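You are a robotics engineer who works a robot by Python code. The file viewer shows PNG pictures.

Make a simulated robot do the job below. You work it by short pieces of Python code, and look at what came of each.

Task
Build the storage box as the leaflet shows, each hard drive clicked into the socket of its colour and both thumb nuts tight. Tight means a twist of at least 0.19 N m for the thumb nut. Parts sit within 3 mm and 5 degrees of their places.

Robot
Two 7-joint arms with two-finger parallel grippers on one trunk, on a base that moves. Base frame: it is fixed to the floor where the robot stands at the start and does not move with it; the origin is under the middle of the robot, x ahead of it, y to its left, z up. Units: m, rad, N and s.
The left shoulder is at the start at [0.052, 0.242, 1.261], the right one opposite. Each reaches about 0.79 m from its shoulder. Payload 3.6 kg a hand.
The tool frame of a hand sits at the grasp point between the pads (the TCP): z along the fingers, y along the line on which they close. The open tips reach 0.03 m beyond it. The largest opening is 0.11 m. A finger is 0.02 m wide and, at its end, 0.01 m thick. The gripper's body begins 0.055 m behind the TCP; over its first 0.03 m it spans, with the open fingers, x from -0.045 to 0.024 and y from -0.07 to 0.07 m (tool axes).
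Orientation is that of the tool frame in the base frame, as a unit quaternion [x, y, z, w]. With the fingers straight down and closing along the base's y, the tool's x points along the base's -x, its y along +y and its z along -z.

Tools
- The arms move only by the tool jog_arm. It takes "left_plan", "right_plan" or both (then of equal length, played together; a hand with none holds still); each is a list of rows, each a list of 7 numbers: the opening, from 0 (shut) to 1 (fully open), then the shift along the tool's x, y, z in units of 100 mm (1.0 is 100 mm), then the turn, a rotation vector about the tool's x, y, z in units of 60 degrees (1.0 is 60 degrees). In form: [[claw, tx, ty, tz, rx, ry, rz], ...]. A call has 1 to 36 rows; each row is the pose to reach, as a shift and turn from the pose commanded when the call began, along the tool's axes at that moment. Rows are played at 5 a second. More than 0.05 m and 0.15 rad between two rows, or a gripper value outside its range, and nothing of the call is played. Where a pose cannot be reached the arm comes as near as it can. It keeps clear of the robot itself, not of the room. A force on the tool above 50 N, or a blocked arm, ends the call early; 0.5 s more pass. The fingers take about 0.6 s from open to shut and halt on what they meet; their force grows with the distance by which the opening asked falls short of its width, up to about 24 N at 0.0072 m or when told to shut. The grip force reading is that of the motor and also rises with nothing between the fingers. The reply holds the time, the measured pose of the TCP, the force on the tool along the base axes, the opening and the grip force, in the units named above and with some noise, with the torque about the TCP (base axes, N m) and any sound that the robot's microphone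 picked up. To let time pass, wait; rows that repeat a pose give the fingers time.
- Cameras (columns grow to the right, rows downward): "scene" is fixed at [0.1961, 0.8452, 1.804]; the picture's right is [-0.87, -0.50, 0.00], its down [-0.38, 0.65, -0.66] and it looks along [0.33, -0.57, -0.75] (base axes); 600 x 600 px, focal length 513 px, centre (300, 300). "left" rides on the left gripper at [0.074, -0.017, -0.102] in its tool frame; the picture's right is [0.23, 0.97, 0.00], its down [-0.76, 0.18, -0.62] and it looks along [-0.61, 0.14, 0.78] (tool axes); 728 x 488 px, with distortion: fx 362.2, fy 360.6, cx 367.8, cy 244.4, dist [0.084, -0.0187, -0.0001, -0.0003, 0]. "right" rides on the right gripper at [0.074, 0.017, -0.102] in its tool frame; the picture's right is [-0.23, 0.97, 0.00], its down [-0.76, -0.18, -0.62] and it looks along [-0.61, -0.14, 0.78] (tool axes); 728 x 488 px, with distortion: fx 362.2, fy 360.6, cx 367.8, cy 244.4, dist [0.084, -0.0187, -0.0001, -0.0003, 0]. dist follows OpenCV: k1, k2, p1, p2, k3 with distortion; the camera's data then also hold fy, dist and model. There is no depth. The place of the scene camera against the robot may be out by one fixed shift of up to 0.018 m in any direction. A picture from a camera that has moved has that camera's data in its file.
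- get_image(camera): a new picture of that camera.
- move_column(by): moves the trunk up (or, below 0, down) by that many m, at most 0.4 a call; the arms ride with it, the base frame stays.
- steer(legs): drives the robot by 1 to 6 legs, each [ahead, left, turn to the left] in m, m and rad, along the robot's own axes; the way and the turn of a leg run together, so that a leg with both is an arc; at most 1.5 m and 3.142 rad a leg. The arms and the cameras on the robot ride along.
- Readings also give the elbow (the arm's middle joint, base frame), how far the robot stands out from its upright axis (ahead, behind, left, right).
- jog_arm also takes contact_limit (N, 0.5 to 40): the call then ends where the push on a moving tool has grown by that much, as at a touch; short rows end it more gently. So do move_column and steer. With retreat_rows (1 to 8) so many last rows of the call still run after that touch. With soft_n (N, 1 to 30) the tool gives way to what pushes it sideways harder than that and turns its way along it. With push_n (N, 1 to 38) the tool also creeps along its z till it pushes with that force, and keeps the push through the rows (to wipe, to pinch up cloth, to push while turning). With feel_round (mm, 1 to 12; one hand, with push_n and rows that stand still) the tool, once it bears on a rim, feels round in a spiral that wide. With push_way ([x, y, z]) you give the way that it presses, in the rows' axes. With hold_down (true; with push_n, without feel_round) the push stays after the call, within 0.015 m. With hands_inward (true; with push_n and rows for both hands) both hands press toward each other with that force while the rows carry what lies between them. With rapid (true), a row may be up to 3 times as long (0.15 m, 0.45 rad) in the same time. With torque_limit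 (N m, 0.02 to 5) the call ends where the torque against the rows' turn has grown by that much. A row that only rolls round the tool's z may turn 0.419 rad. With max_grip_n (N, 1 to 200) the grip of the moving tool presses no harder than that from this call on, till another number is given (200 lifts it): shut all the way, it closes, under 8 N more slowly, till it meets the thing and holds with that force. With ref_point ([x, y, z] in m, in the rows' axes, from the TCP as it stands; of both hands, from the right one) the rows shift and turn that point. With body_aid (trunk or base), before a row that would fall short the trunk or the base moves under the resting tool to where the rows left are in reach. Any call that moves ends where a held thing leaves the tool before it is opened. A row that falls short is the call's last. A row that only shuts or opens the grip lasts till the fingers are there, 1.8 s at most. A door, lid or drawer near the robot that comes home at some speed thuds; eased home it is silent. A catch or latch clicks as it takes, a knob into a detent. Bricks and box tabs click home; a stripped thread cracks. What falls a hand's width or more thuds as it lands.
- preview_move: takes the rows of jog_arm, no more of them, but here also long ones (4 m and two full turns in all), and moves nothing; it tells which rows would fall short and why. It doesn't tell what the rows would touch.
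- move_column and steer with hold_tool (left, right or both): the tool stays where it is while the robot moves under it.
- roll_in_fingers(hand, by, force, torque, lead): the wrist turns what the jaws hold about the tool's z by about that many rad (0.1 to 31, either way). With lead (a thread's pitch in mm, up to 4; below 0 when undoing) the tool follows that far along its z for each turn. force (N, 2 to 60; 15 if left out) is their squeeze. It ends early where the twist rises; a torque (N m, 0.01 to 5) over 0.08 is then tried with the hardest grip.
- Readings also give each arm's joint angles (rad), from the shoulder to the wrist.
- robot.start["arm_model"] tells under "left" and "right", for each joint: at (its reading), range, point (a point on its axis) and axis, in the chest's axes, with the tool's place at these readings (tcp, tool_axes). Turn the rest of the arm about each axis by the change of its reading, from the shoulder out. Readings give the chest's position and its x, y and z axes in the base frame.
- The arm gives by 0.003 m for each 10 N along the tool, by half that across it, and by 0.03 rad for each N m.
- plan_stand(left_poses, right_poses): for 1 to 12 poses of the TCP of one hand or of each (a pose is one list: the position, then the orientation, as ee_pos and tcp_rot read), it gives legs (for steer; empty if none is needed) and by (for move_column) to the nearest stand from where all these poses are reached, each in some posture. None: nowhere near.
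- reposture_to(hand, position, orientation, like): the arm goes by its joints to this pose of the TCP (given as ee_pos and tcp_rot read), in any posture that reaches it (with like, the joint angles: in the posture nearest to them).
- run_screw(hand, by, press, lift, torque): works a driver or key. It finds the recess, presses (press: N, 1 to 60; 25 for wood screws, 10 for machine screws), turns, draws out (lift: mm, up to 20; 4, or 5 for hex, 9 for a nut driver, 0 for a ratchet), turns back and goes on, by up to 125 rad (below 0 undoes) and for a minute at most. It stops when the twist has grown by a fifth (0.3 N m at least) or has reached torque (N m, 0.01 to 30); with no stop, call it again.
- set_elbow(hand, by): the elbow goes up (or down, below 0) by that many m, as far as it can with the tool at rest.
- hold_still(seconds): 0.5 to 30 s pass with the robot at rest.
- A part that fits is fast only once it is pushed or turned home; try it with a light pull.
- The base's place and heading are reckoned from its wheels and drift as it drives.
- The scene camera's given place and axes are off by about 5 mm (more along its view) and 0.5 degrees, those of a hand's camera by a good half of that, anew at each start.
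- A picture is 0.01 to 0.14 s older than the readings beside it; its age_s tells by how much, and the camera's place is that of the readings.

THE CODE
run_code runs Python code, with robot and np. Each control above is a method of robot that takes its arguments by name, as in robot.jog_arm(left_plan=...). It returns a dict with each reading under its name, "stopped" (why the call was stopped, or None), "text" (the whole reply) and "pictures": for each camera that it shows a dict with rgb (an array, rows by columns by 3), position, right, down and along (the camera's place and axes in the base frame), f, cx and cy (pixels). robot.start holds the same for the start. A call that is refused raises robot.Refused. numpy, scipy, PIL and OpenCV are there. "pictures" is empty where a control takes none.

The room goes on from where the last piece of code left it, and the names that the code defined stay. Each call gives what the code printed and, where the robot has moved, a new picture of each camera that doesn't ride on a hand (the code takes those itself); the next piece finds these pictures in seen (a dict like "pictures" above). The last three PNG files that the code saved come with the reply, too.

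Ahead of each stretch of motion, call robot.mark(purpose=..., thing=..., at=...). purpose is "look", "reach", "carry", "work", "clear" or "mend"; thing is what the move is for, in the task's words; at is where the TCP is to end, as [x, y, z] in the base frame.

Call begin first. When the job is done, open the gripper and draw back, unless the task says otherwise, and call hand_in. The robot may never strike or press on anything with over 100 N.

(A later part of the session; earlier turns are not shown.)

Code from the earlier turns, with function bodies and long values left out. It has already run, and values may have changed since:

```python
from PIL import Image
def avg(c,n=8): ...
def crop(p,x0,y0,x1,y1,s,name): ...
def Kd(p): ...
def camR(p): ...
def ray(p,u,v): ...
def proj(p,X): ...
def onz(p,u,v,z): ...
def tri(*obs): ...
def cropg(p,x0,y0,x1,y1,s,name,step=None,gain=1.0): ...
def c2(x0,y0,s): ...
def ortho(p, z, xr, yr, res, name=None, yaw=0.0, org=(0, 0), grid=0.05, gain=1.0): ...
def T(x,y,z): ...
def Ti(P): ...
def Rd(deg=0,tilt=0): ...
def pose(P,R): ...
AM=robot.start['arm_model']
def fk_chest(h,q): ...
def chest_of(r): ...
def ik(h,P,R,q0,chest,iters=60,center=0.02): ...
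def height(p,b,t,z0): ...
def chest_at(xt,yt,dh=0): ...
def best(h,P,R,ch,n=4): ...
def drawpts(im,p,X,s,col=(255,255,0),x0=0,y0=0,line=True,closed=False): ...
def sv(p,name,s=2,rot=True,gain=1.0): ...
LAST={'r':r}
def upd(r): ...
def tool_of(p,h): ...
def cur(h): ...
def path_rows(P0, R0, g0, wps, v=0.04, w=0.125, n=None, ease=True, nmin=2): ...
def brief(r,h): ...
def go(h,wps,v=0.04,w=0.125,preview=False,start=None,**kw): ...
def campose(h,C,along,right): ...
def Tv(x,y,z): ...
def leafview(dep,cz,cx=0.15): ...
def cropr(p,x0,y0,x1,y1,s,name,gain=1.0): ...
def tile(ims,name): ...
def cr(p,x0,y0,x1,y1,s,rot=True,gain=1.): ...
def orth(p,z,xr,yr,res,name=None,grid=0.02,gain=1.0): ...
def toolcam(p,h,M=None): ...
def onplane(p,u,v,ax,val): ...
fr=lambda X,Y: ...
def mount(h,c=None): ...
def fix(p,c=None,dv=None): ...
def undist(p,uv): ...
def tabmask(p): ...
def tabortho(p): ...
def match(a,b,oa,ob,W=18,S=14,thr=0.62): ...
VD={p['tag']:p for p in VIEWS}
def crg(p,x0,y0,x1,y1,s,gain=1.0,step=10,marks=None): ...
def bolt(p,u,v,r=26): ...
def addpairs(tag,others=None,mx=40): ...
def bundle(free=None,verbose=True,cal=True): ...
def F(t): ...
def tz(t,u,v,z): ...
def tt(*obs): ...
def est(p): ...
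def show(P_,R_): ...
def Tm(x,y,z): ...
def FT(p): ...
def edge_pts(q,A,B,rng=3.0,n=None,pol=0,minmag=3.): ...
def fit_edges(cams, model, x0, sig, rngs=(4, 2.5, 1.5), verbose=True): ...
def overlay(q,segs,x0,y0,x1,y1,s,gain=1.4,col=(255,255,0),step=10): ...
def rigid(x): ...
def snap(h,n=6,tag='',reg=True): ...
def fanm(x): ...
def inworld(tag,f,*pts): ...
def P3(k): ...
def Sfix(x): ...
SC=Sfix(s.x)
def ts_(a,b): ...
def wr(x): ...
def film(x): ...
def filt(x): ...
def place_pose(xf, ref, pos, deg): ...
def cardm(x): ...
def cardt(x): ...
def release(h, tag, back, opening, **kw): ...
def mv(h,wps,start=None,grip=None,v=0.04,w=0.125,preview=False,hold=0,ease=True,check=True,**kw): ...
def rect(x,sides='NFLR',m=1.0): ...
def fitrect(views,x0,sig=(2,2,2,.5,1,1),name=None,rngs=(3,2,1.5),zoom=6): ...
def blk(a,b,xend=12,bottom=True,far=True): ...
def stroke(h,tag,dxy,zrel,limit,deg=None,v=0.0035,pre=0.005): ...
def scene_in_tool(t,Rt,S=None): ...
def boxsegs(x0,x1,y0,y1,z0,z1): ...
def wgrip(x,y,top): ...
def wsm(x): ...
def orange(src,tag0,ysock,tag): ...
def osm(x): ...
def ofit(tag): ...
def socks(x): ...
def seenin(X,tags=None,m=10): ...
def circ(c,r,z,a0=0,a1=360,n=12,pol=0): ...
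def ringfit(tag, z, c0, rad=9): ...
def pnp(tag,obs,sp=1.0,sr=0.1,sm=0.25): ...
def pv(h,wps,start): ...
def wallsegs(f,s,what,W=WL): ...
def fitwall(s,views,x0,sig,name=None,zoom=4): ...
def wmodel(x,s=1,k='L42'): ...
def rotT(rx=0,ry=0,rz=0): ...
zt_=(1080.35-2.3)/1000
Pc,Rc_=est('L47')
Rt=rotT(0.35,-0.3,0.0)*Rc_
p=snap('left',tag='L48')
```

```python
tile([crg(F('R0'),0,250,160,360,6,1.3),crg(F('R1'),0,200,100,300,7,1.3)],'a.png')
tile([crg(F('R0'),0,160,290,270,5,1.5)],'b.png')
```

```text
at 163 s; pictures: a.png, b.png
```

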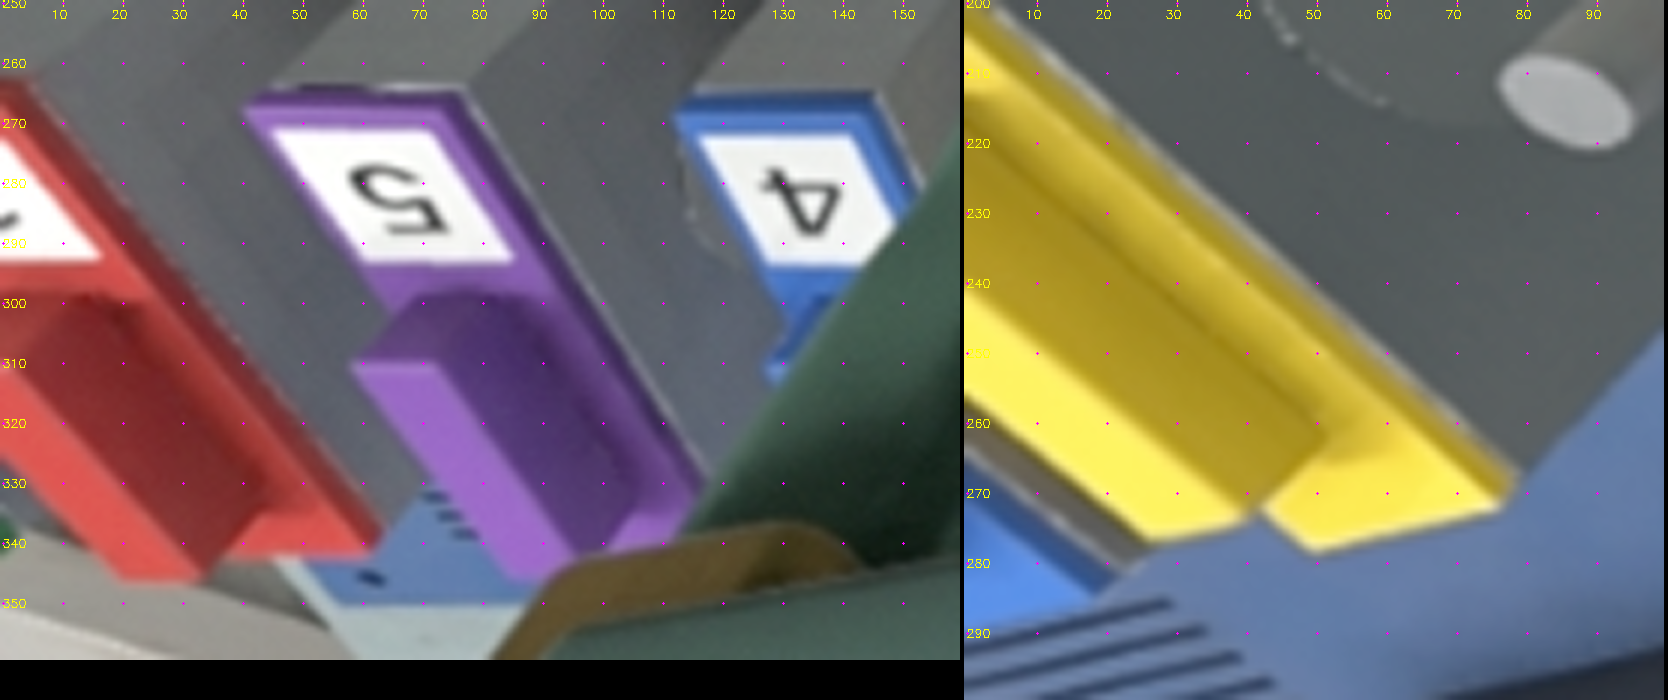

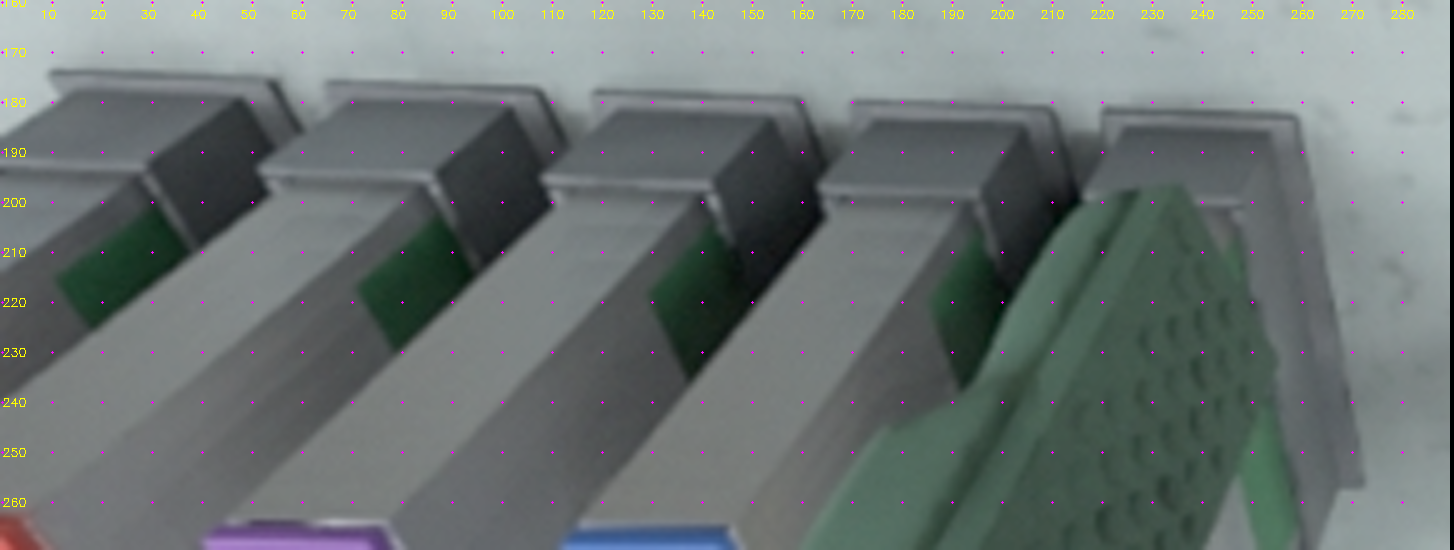

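```python
print('holder front corners',[tz('R0',*uv,.8625) for uv in [(259,183),(220.3,181.8),(210.5,181.3),(170,180),(160,179.5),(118.5,178.2),(108,177.7),(65,176.3),(54.5,175.8),(9.5,174.2),(272.3,256.5)]])
def ts2(obs):
    X,e=tri(*obs); return (Ti(X)*1000).round(1),e
print('blue cap front corners',ts2([(F('R0'),112,269),(SC,451.3,213.8)]),ts2([(F('R0'),144.5,268.5),(SC,446.3,219)]))
print('purple handle',ts2([(F('R0'),58,310),(SC,453.7,194.5)]),ts2([(F('R0'),72.3,310),(SC,451,196.7)]))
print('yellow back corner',ts2([(F('R1'),76,272),(SC,399.5,209.7)]),'handle',ts2([(F('R1'),26.5,276.7),(SC,410,204.7)]))
for z in (1.018,1.022):
    print(z,[tz('R0',*uv,z) for uv in [(40,267.5),(73.5,267.5),(112,269),(144.5,268.5),(61.5,342)]],[tz('R1',*uv,z) for uv in [(76,272),(49.5,278.3)]])
for z in (1.034,1.038):
    print(z,[tz('R0',*uv,z) for uv in [(58,310),(72.3,310),(85,346),(20,346),(33,346.5)]],[tz('R1',*uv,z) for uv in [(26.5,276.7),(40.5,273.7)]])
```

```text
holder front corners [array([ -95. , -235.6,  862.5]), array([ -95.2, -279. ,  862.5]), array([ -95.4, -289.8,  862.5]), array([ -95.5, -333.9,  862.5]), array([ -95.8, -344.6,  862.5]), array([ -95.7, -388.3,  862.5]), array([ -95.9, -399.2,  862.5]), array([ -95.9, -443. ,  862.5]), array([ -96.1, -453.5,  862.5]), array([ -96.2, -497.9,  862.5]), array([  17.5, -236. ,  862.5])]
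blue cap front corners (array([ -83. , -330.7,  999. ]), [0.6, 0.6]) (array([ -87.7, -301. , 1003.1]), [0.5, 0.5])
purple handle (array([ -56.8, -371.2, 1021.6]), [0.4, 0.4]) (array([ -56.6, -360. , 1021.2]), [0.0, 0.0])
yellow back corner (array([  18.6, -258.8,  994.4]), [0.6, 0.6]) handle (array([  -2.3, -266.9, 1017.7]), [0.0, 0.0])
1.018 [array([-102.3, -364.5, 1018. ]), array([-102.6, -340.7, 1018. ]), array([-101.3, -313.4, 1018. ]), array([-102.1, -289. , 1018. ]), array([  -8.6, -392.2, 1018. ])] [array([   3.8, -228.4, 1018. ]), array([   3.8, -252. , 1018. ])]
1.022 [array([-106., -360., 1022.]), array([-106.3, -336.7, 1022. ]), array([-105. , -309.8, 1022. ]), array([-105.8, -285.9, 1022. ]), array([ -14. , -387.3, 1022. ])] [array([   1.4, -223.4, 1022. ]), array([   1.4, -246.6, 1022. ])]
1.034 [array([ -71.3, -356.3, 1034. ]), array([ -71.2, -345.9, 1034. ]), array([ -24.1, -356.4, 1034. ]), array([ -25.3, -407.2, 1034. ]), array([ -24.4, -397.6, 1034. ])] [array([ -11.6, -243.7, 1034. ]), array([ -11.3, -232.4, 1034. ])]
1.038 [array([ -75.9, -351.7, 1038. ]), array([ -75.8, -341.5, 1038. ]), array([ -29.6, -351.8, 1038. ]), array([ -30.8, -401.6, 1038. ]), array([ -29.9, -392.2, 1038. ])] [array([ -13.9, -238. , 1038. ]), array([ -13.6, -226.9, 1038. ])]
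at 163 s; pictures: none, as the robot has not moved
```

```python
DY=dict(yellow=-257.3,blue=-311.9,purple=-366.4,red=-421.1,green=-475.7)
SY=dict(red=101,yellow=61,green=21,blue=-19,purple=-59)
stR=cur('right'); print(show(*stR), LAST['r']['right_joint angles'], LAST['r'].get('chest_position'))
for deg in (0,-180):
    for c in ('red','yellow','green'):
        wp=[(Tm(150,-380,1280),Rd(deg/2+10)),(Tm(-39.5,DY[c],1100),Rd(deg*0.98)),(Tm(-39.5,DY[c],1037),Rd(deg)),(Tm(-39.5,DY[c],1200),Rd(deg)),(Tm(-5,-160,1230),Rd(deg)),(Tm(12,SY[c],1200),Rd(deg)),(Tm(12,SY[c],1050),Rd(deg))]
        print(deg,c,end=': ')
        try: pv('right',wp,stR)
        except Exception as e: print(e)
```

```text
(array([ 307.57, -292.09, 1336.69]), array([ 21.13, -38.36, -10.87])) [2.14, 0.538, -2.295, 1.279, -1.58, 0.845, -3.016] None
0 red: right hand would fall short: row 1, 2, 4, 6, 7 (row 1: joint 7 at its end (1 is at the shoulder); short by 0.188 m and 0.698 rad; the last pose is in reach with the trunk moved by -0.2 m; with body_aid the robot looks for a place from which the rows are in reach)
0 yellow: right hand would fall short: row 1, 2, 6, 7 (row 1: joint 7 at its end (1 is at the shoulder); short by 0.188 m and 0.698 rad; the last pose is in reach with the trunk moved by -0.2 m; with body_aid the robot looks for a place from which the rows are in reach)
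0 green: right hand would fall short: row 1, 2, 4, 5, 6, 7 (row 1: joint 7 at its end (1 is at the shoulder); short by 0.188 m and 0.698 rad; the last pose is in reach with the trunk moved by -0.15 m; with body_aid the robot looks for a place from which the rows are in reach)
-180 red: right hand would fall short: row 2, 3, 4, 5, 6, 7 (row 2: joint 3, 7 at its end (1 is at the shoulder); short by 0.166 m and 2.932 rad; the last pose is in reach with the trunk moved by -0.2 m; with body_aid the robot looks for a place from which the rows are in reach)
-180 yellow: right hand would fall short: row 2, 3, 4, 5, 6, 7 (row 2: joint 3, 7 at its end (1 is at the shoulder); short by 0.161 m and 2.618 rad; the last pose is in reach with the trunk moved by -0.2 m; with body_aid the robot looks for a place from which the rows are in reach)
-180 green: right hand would fall short: row 2, 3, 4, 5, 6, 7 (row 2: joint 3, 7 at its end (1 is at the shoulder); short by 0.181 m and 3.037 rad; the last pose is in reach with the trunk moved by -0.15 m; with body_aid the robot looks for a place from which the rows are in reach)
at 163 s; pictures: scene
```

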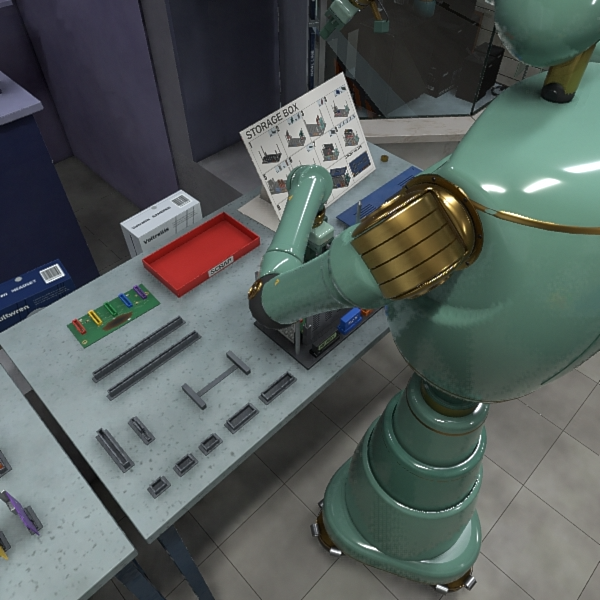

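```python
PW=Tm(33,255,1140); RW=Rd(-90,30)
wp=[(Tm(64.9,20.8,1050),Rd(-90.1),0.2),(Tm(50,100,1115),Rd(-90,8),0.5),(PW,RW,1.0)]
mv('left',wp,start=est('L48'),preview=True)
robot.mark(purpose='clear',thing='cage wall',at=[float(v) for v in PW])
st=release('left','L48',0.0014,0.2)
r=mv('left',wp,start=st)
p=snap('left',tag='L49'); print(addpairs('L49')); bundle(free=['L49'],cal=False); print(show(*est('L49')))
sv(p,'a.png',2,rot=True,gain=1.3)
```

```text
9 every row is in reach
t=163.8 left T=[ 68.4237  20.9488 996.9   ] ypr=[-90.1   0.5   0.1] F=[-0.2, -0.1, 0.0] M=[-0.02, -0.01, -0.02] w=0.0217 gf=0.1 q=[0.667, 0.192, -1.007, 1.539, 1.391, -2.168, 0.222] stopped=None
   >> left joints allow a turn about the tool's z of: [3.142, -2.967]
t=166.1 left T=[  34.5597  253.6731 1138.1   ] ypr=[-89.8 -30.2  -0. ] F=[0.3, 0.5, -1.2] M=[0.01, -0.01, -0.01] w=0.1097 gf=0.2 q=[0.227, 0.867, -0.131, 2.044, 2.119, -2.051, -0.243] stopped=None
   >> left joints allow a turn about the tool's z of: [3.142, -3.491]
{'L1': 34, 'L1b': 34, 'R1': 40, 'L2': 40, 'L3': 8, 'L4': 23, 'L5': 3, 'L0': 11, 'L8': 40, 'L9': 28, 'L12': 22, 'L13': 9, 'L15': 24, 'L18': 7, 'L21': 5, 'L22': 6, 'L29': 24, 'L30': 7, 'L32': 38, 'L33': 14, 'L36': 8, 'L42': 40, 'L43': 40, 'L44': 40, 'L47': 40, 'L48': 40}
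  L49 [-1.56 -0.3  -0.08 -0.17 -0.   -0.02] sd [0.2  0.11 0.29 0.02 0.03 0.02]
{('L5', 'L49'): 1.21, ('L21', 'L49'): 1.16, 'dv': 1.28}
(array([  32.85,  255.09, 1138.81]), array([-89.78, -30.34,  -0.1 ]))
at 166 s; pictures: scene, a.png
```

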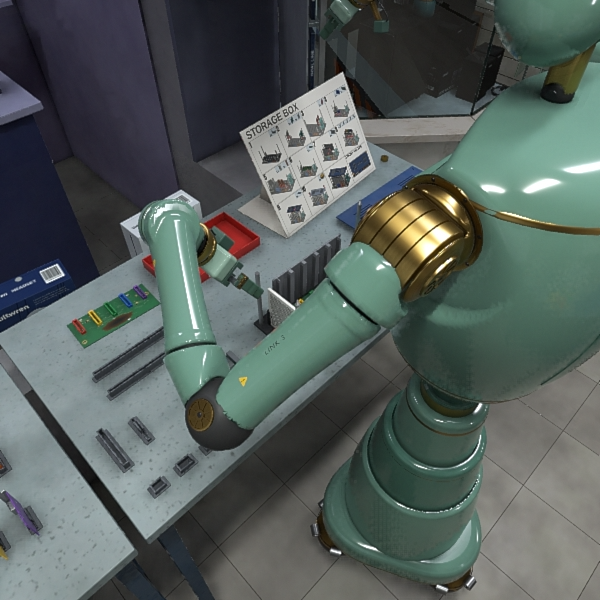

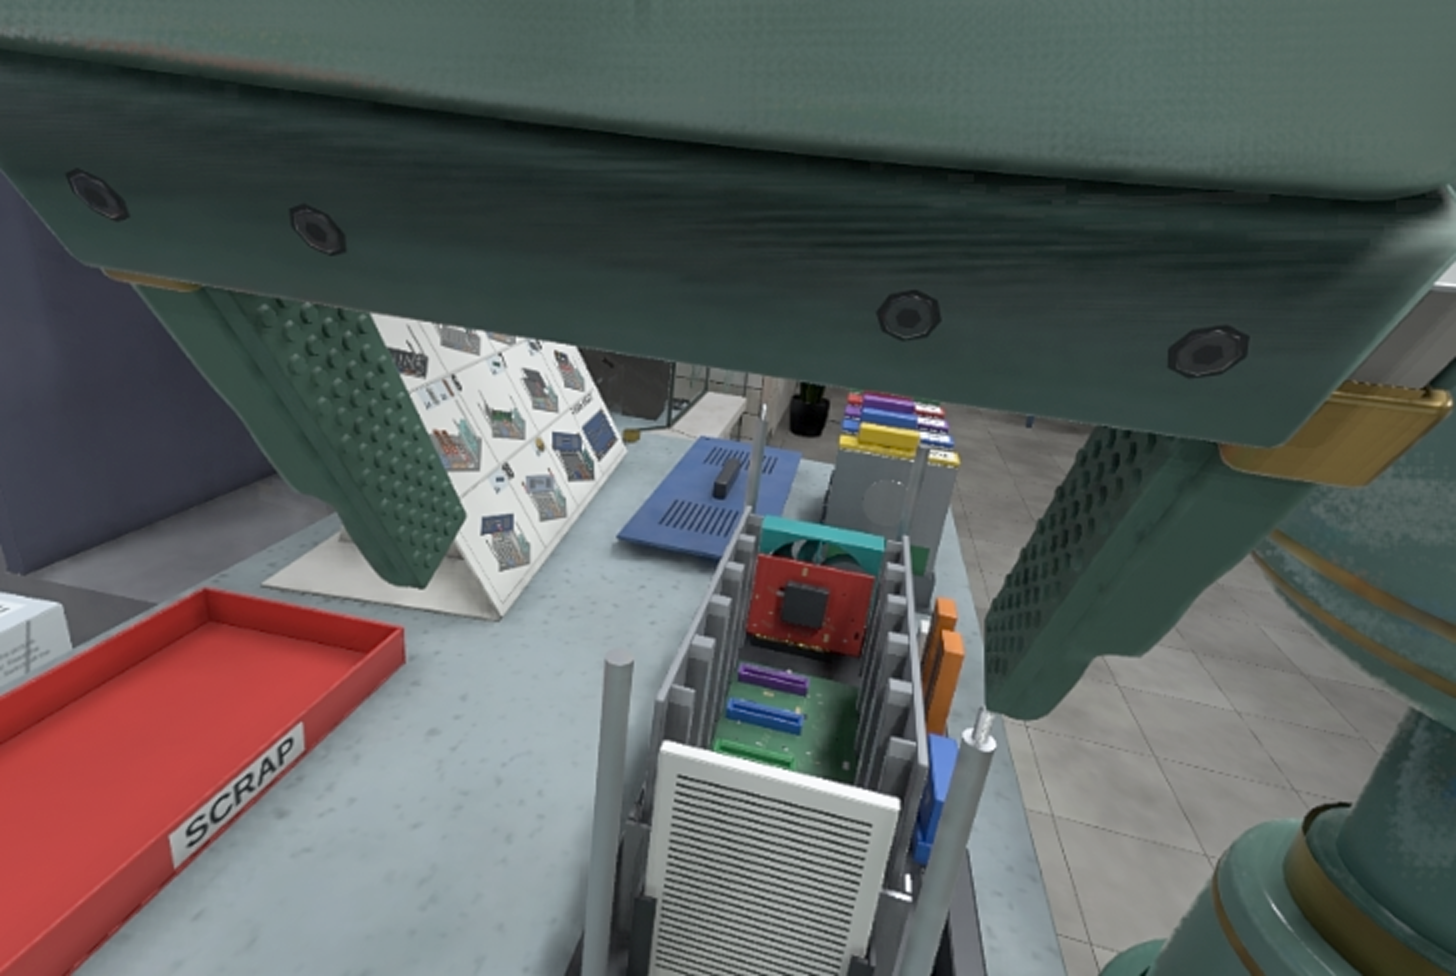

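```python
tile([crg(F('L49'),255,80,415,245,6,1.3)],'a.png')
tile([crg(F('L49'),235,185,325,300,8,1.3),crg(F('L49'),395,255,440,290,12,1.5)],'b.png')
```

```text
at 166 s; pictures: a.png, b.png
```

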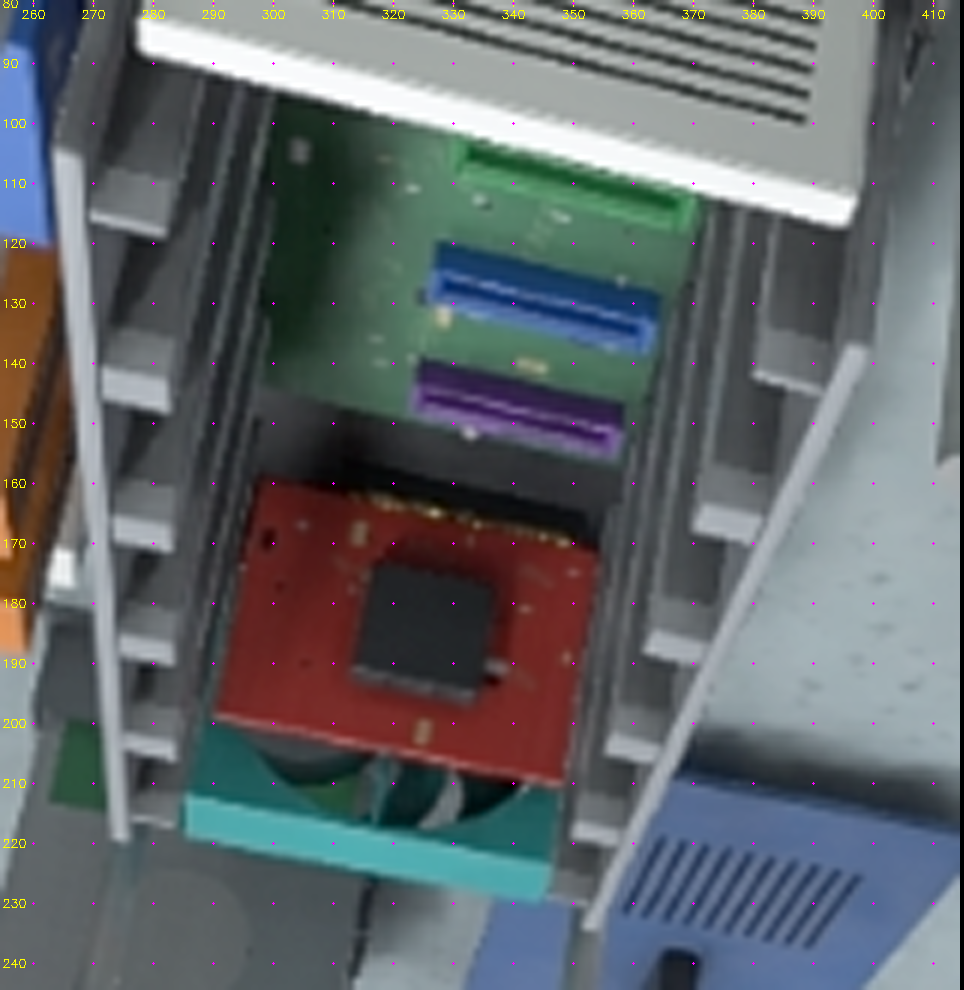

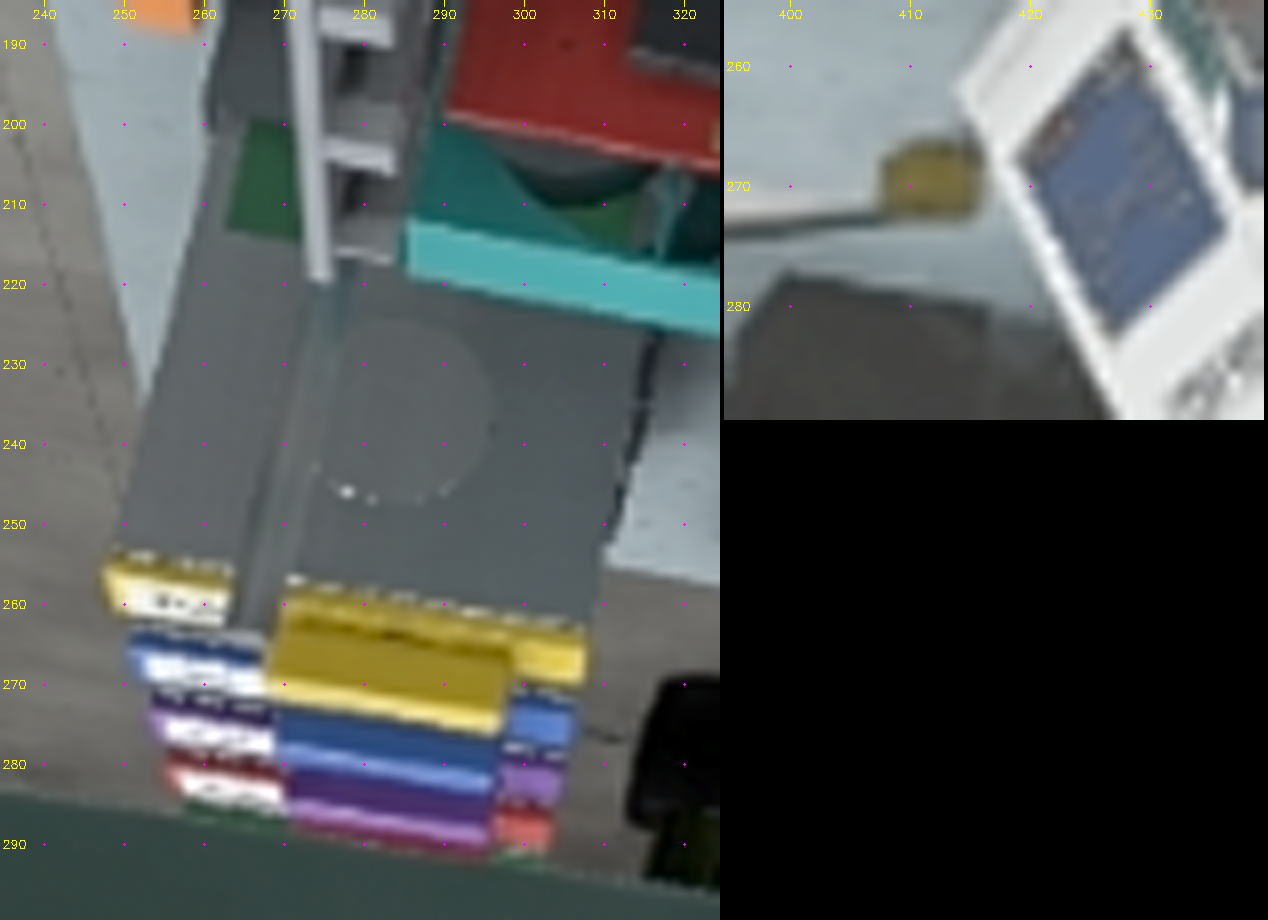

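```python
def gapmodel(x,k='L49',ys=((86,112),(47,70),(8,32),(-32,-8),(-70,-47))):
    S=[]
    for i in (0,1):
        xin=lambda y:x[2*i]+x[2*i+1]*(y-21)/100
        sg=-1 if i==0 else 1
        for a,b in ys: S.append((Tm(xin(a),a,996.7),Tm(xin(b),b,996.7)))
        S.append((Tm(xin(-85)+sg*x[4],-85,996.7),Tm(xin(125)+sg*x[4],125,996.7)))
    return {k:S}
xg=fit_edges({'L49':F('L49')},gapmodel,[-38.4,0,62.8,0,3.8],[1,.5,1,.5,.5],(2,1.5))
Image.fromarray(overlay(F('L49'),gapmodel(xg)['L49'],255,95,415,245,6)).save('a.png')
def ony(t,u,v,y):
    a=tz(t,u,v,1.0); b=tz(t,u,v,0.9); s=(y-a[1])/(b[1]-a[1]); return (a+s*(b-a)).round(1)
print([ony('L49',*uv,-244.3) for uv in [(247.3,256),(308,266),(248,252.5),(308.3,263),(255,227),(316.5,226)]])
print([ony('L49',*uv,-251.8) for uv in [(267.8,270),(297.5,274)]])
print('nut',tz('L49',411.7,268.5,.868))
```

```text
fit [-39.54   0.18  61.79   0.33   3.7 ] sd [0.08 0.13 0.09 0.15 0.16] 
  res [(6, 0.05), (4, -0.06), (3, -0.17), (3, 0.04), (3, -0.07), (24, 0.11), (6, -0.08), (4, -0.07), (3, 0.01), (3, 0.03), (3, 0.13), (25, 0.21)]
[array([ -89.7, -244.3, 1004.3]), array([  11.8, -244.3, 1004.2]), array([ -90. , -244.3,  998. ]), array([  11.4, -244.3,  998.8]), array([ -89.2, -244.3,  950.1]), array([  13.8, -244.3,  926.9])]
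[array([ -53.1, -251.8, 1020.6]), array([  -3.3, -251.8, 1019.3])]
nut [ 292.7 -553.3  868. ]
at 166 s; pictures: a.png
```

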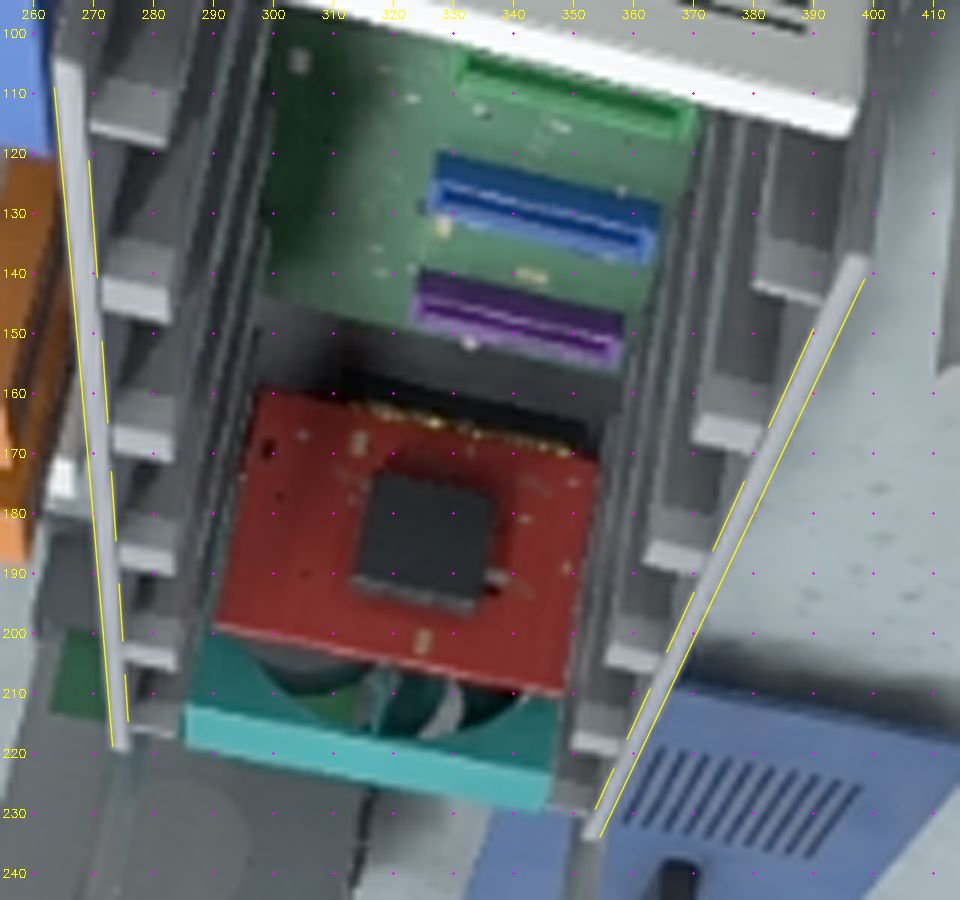

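```python
rr=LAST['r']; ch=chest_of(rr); print(ch[0],Ti(ch[0])*1000); qR=np.array(rr['right_joint angles']); print(qR,rr['left_joint angles'])
rng=np.random.default_rng(0); rg=np.array(AM['right']['range'])
def sols(h,P,R_,ch,n=25):
    out=[]
    for i in range(n):
        q,e,m=ik(h,P,R_,rng.uniform(np.array(AM[h]['range'])[:,0],np.array(AM[h]['range'])[:,1]),ch,iters=80)
        if e<1e-3 and not any(np.abs(q-o[0]).max()<0.5 for o in out): out.append((q,m.min()))
    return sorted(out,key=lambda o:-o[1])
for deg in (0,180):
    for nm,X in [('green lo',(-39.5,-475.7,1037)),('yellow hi',(-39.5,-257,1215)),('red slot hi',(12,101,1200)),('purple slot lo',(12,-59,1050))]:
        print(deg,nm)
        for q,m in sols('right',Tm(*X),Rd(deg),ch,14)[:4]: print('    ',q.round(2),round(m,2))
```

```text
[0.2137 0.1765 1.4029] [-327.2938   -6.7752 1402.9   ]
[ 2.138  0.538 -2.295  1.279 -1.58   0.845 -3.016] [0.227, 0.867, -0.131, 2.044, 2.119, -2.051, -0.243]
0 green lo
     [ 0.67  1.44 -1.15  1.88  1.67 -1.34  0.81] 0.63
     [-0.11  0.92  0.06  1.88  1.63 -2.07  0.86] 0.63
     [ 1.58 -0.18  2.15  1.88 -1.02 -1.21 -1.49] 0.22
     [-0.1   1.1  -0.09  1.88 -2.66  1.84  2.83] 0.18
0 yellow hi
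     [ 1.42  1.07 -1.36  2.37  2.24 -2.05  1.93] 0.14
     [-0.77  2.28  0.68  2.37  2.11 -1.26  1.54] 0.14
     [ 1.99  1.04 -2.01  2.37 -1.99  1.63 -2.4 ] 0.14
0 red slot hi
     [ 1.65 -0.16 -1.67  1.48 -2.05  1.77 -2.11] 0.24
     [ 1.73 -0.17 -1.75  1.48  2.23 -1.65  2.07] 0.23
0 purple slot lo
     [ 1.39  0.3  -1.88  1.81  1.73 -1.51  1.98] 0.69
     [ 1.41  0.3  -1.9   1.81 -2.27  1.48 -2.03] 0.59
180 green lo
     [ 1.18  1.45 -1.71  1.88 -2.16  1.26  0.1 ] 0.63
     [ 0.14  1.36 -0.53  1.88 -2.35  1.49 -0.05] 0.51
     [ 1.72 -0.07  2.31  1.88 -1.19 -0.98  1.55] 0.26
     [ 1.55 -0.2   2.12  1.88  1.46  1.24 -2.15] 0.21
180 yellow hi
     [ 1.9   1.06 -1.91  2.37  2.15 -1.7  -1.39] 0.14
     [ 1.5   1.08 -1.46  2.37 -2.23  1.99  0.58] 0.14
     [-0.73  2.32  0.62  2.37  2.11 -1.2  -1.64] 0.14
     [ 2.02  1.03 -2.04  2.37 -1.97  1.61  0.75] 0.14
180 red slot hi
     [ 1.47 -0.16 -1.49  1.48  2.12 -2.04 -0.88] 0.24
     [ 1.79 -0.18 -1.81  1.48 -1.81  1.57  1.1 ] 0.22
180 purple slot lo
     [ 1.29  0.33 -1.76  1.81  1.71 -1.64 -1.15] 0.7
     [ 1.48  0.27 -1.98  1.81 -2.19  1.39  1.17] 0.59
at 166 s; pictures: none, as the robot has not moved
```

```python
stR=cur('right')
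for X,R_ in [((250,-400,1270),Rd(-90)),((220,-400,1250),Rd(-85)),((240,-420,1230),Rd(-75,10)),((200,-420,1230),Rd(-70,5))]:
    print(X,end=' '); mv('right',[(Tm(*X),R_,0.25)],start=stR,preview=True)
```

```text
(250, -400, 1270) 17 every row is in reach
(220, -400, 1250) 17 every row is in reach
(240, -420, 1230) 15 every row is in reach
(200, -420, 1230) 14 every row is in reach
at 166 s; pictures: scene
```

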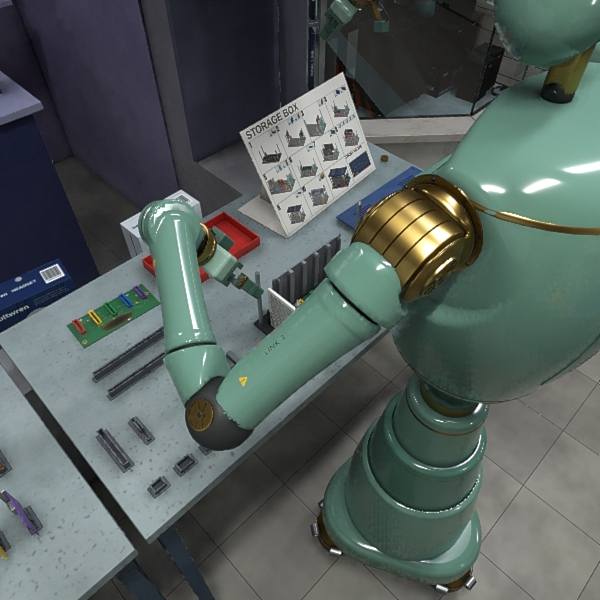

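```python
robot.mark(purpose='reach',thing='red hard drive',at=[float(v) for v in Tm(-30.5,-421.1,1037)])
r=mv('right',[(Tm(190,-460,1225),Rd(-75,0),0.2)],start=stR,w=0.14)
p=snap('right',tag='R2'); print(addpairs('R2')); bundle(free=['R2'],cal=False); print(show(*est('R2')))
sv(p,'a.png',2,rot=True,gain=1.2)
```

```text
t=169.5 right T=[ 191.5746 -459.1143 1222.5   ] ypr=[-74.9   0.2  -0.2] F=[0.4, -1.2, 0.2] M=[0.01, 0.03, 0.01] w=0.0217 gf=0.1 q=[1.922, 0.757, -2.218, 1.018, -1.623, 1.623, -2.238] stopped=None
   >> right joints allow a turn about the tool's z of: [5.236, -0.698]
{}
  R2 [0. 0. 0. 0. 0. 0.] sd [0.7  0.7  0.7  0.08 0.08 0.08]
{'dv': 0.0}
(array([ 190.64, -459.93, 1224.6 ]), array([-74.87,   0.1 ,  -0.09]))
at 170 s; pictures: scene, a.png
```

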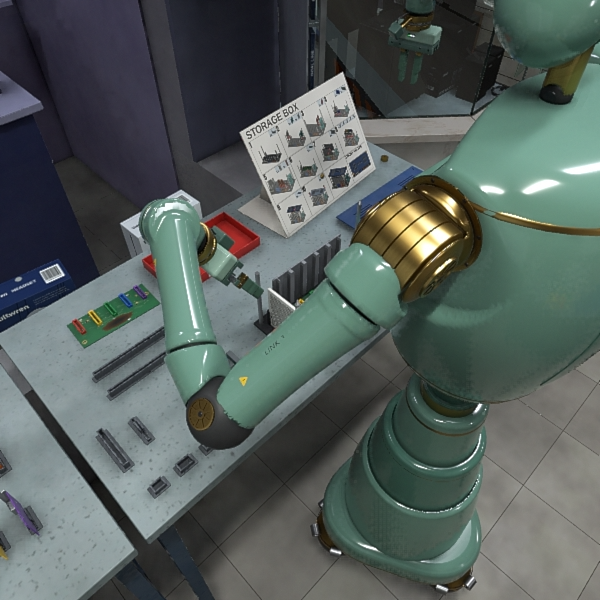

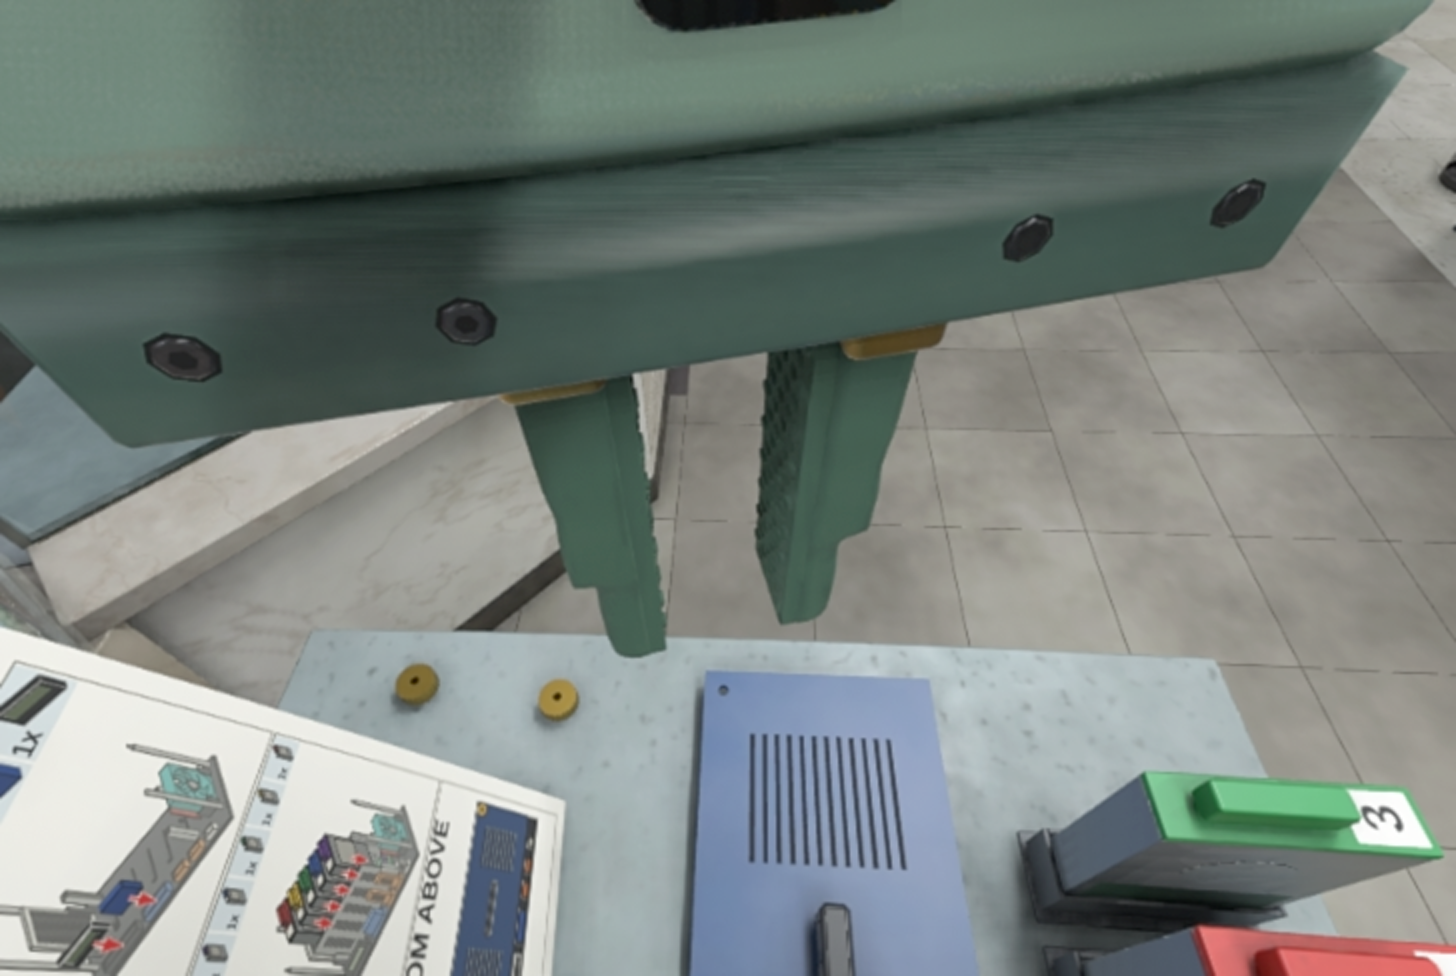

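```python
print('nuts',tz('R2',727-558/2,487-697/2,.874),tz('R2',727-414/2,487-681/2,.874))
print('table corners',tz('R2',727-313/2,487-630/2,.86),tz('R2',727-1216/2,487-659/2,.86))
print('lid corners',tz('R2',727-707/2,487-671/2,.873),tz('R2',727-930/2,487-679/2,.873))
print('green cap',[tz('R2',727-u/2,487-v/2,1.005) for u,v in [(1142,773),(1166,840),(1405,787),(1444,853)]])
Rr=Rd(-180.2)
r=mv('right',[(Tm(40,-430,1160),Rd(-150),0.22),(Tm(-30.5,-421.1,1085),Rr,0.22)],start=est('R2'),w=0.14)
p=snap('right',tag='R3'); print(addpairs('R3')); bundle(free=['R3','R2'],cal=False); print(show(*est('R3')))
sv(p,'a.png',2,rot=False,gain=1.2)
```

```text
nuts [ 296.8 -566.7  874. ] [ 391.5 -575.6  874. ]
table corners [ 478.1 -617.6  860. ] [-138.5 -617.3  860. ]
lid corners [ 201.8 -587.5  873. ] [  55.9 -587.6  873. ]
green cap [array([  12.7, -491. , 1005. ]), array([  12.4, -465.7, 1005. ]), array([ -88.7, -491.9, 1005. ]), array([ -89.4, -467.8, 1005. ])]
t=173.0 right T=[ -31.1648 -421.0916 1081.7   ] ypr=[179.8   0.1   0.1] F=[0.6, -0.2, -0.5] M=[-0.01, 0.02, 0.04] w=0.0246 gf=0.1 q=[1.71, 1.396, -2.155, 2.058, -2.171, 1.356, 0.272] stopped=None
   >> right joints allow a turn about the tool's z of: [2.793, -3.316]
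{'R2': 12}
  R2 [-0.14  0.    0.06 -0.    0.01 -0.01] sd [0.6  0.58 0.66 0.07 0.07 0.07]
  R3 [ 0.14 -0.   -0.03  0.   -0.    0.01] sd [0.6  0.58 0.66 0.08 0.08 0.08]
{'dv': 0.11}
(array([ -32.2 , -421.73, 1084.27]), array([179.71,   0.04,   0.18]))
at 173 s; pictures: scene, a.png
```

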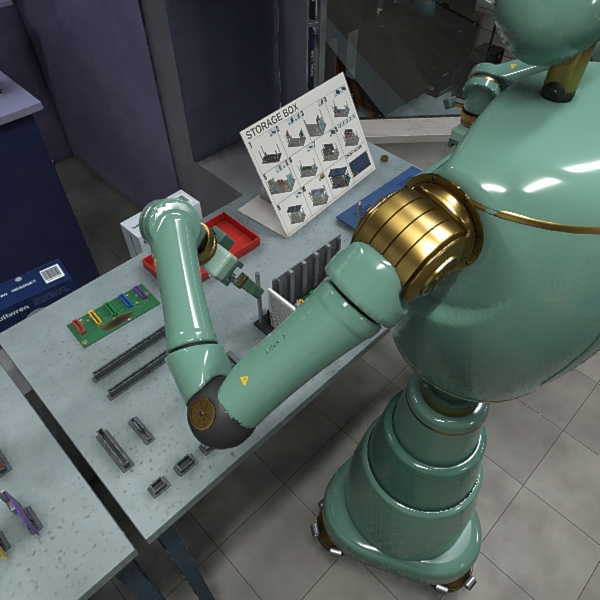

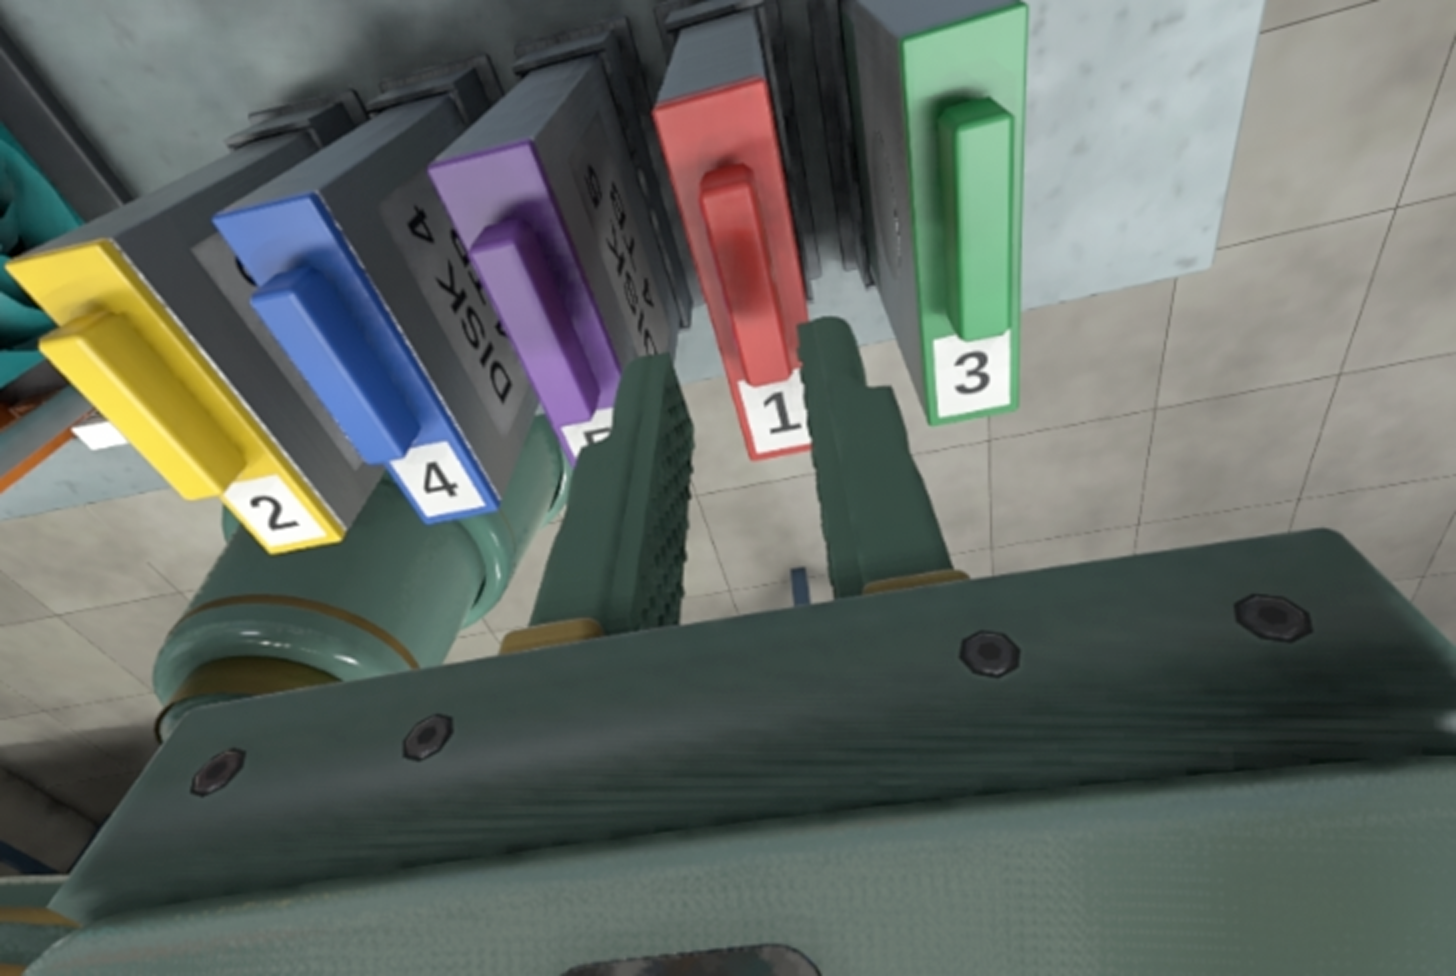

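```python
tile([crg(F('R3'),0,60,280,290,5,1.2)],'a.png')
tile([crg(F('R3'),310,0,530,240,5,1.2)],'b.png')
tile([crg(F('R2'),0,45,170,110,8,1.2)],'c.png')
```

```text
at 173 s; pictures: a.png, b.png, c.png
```

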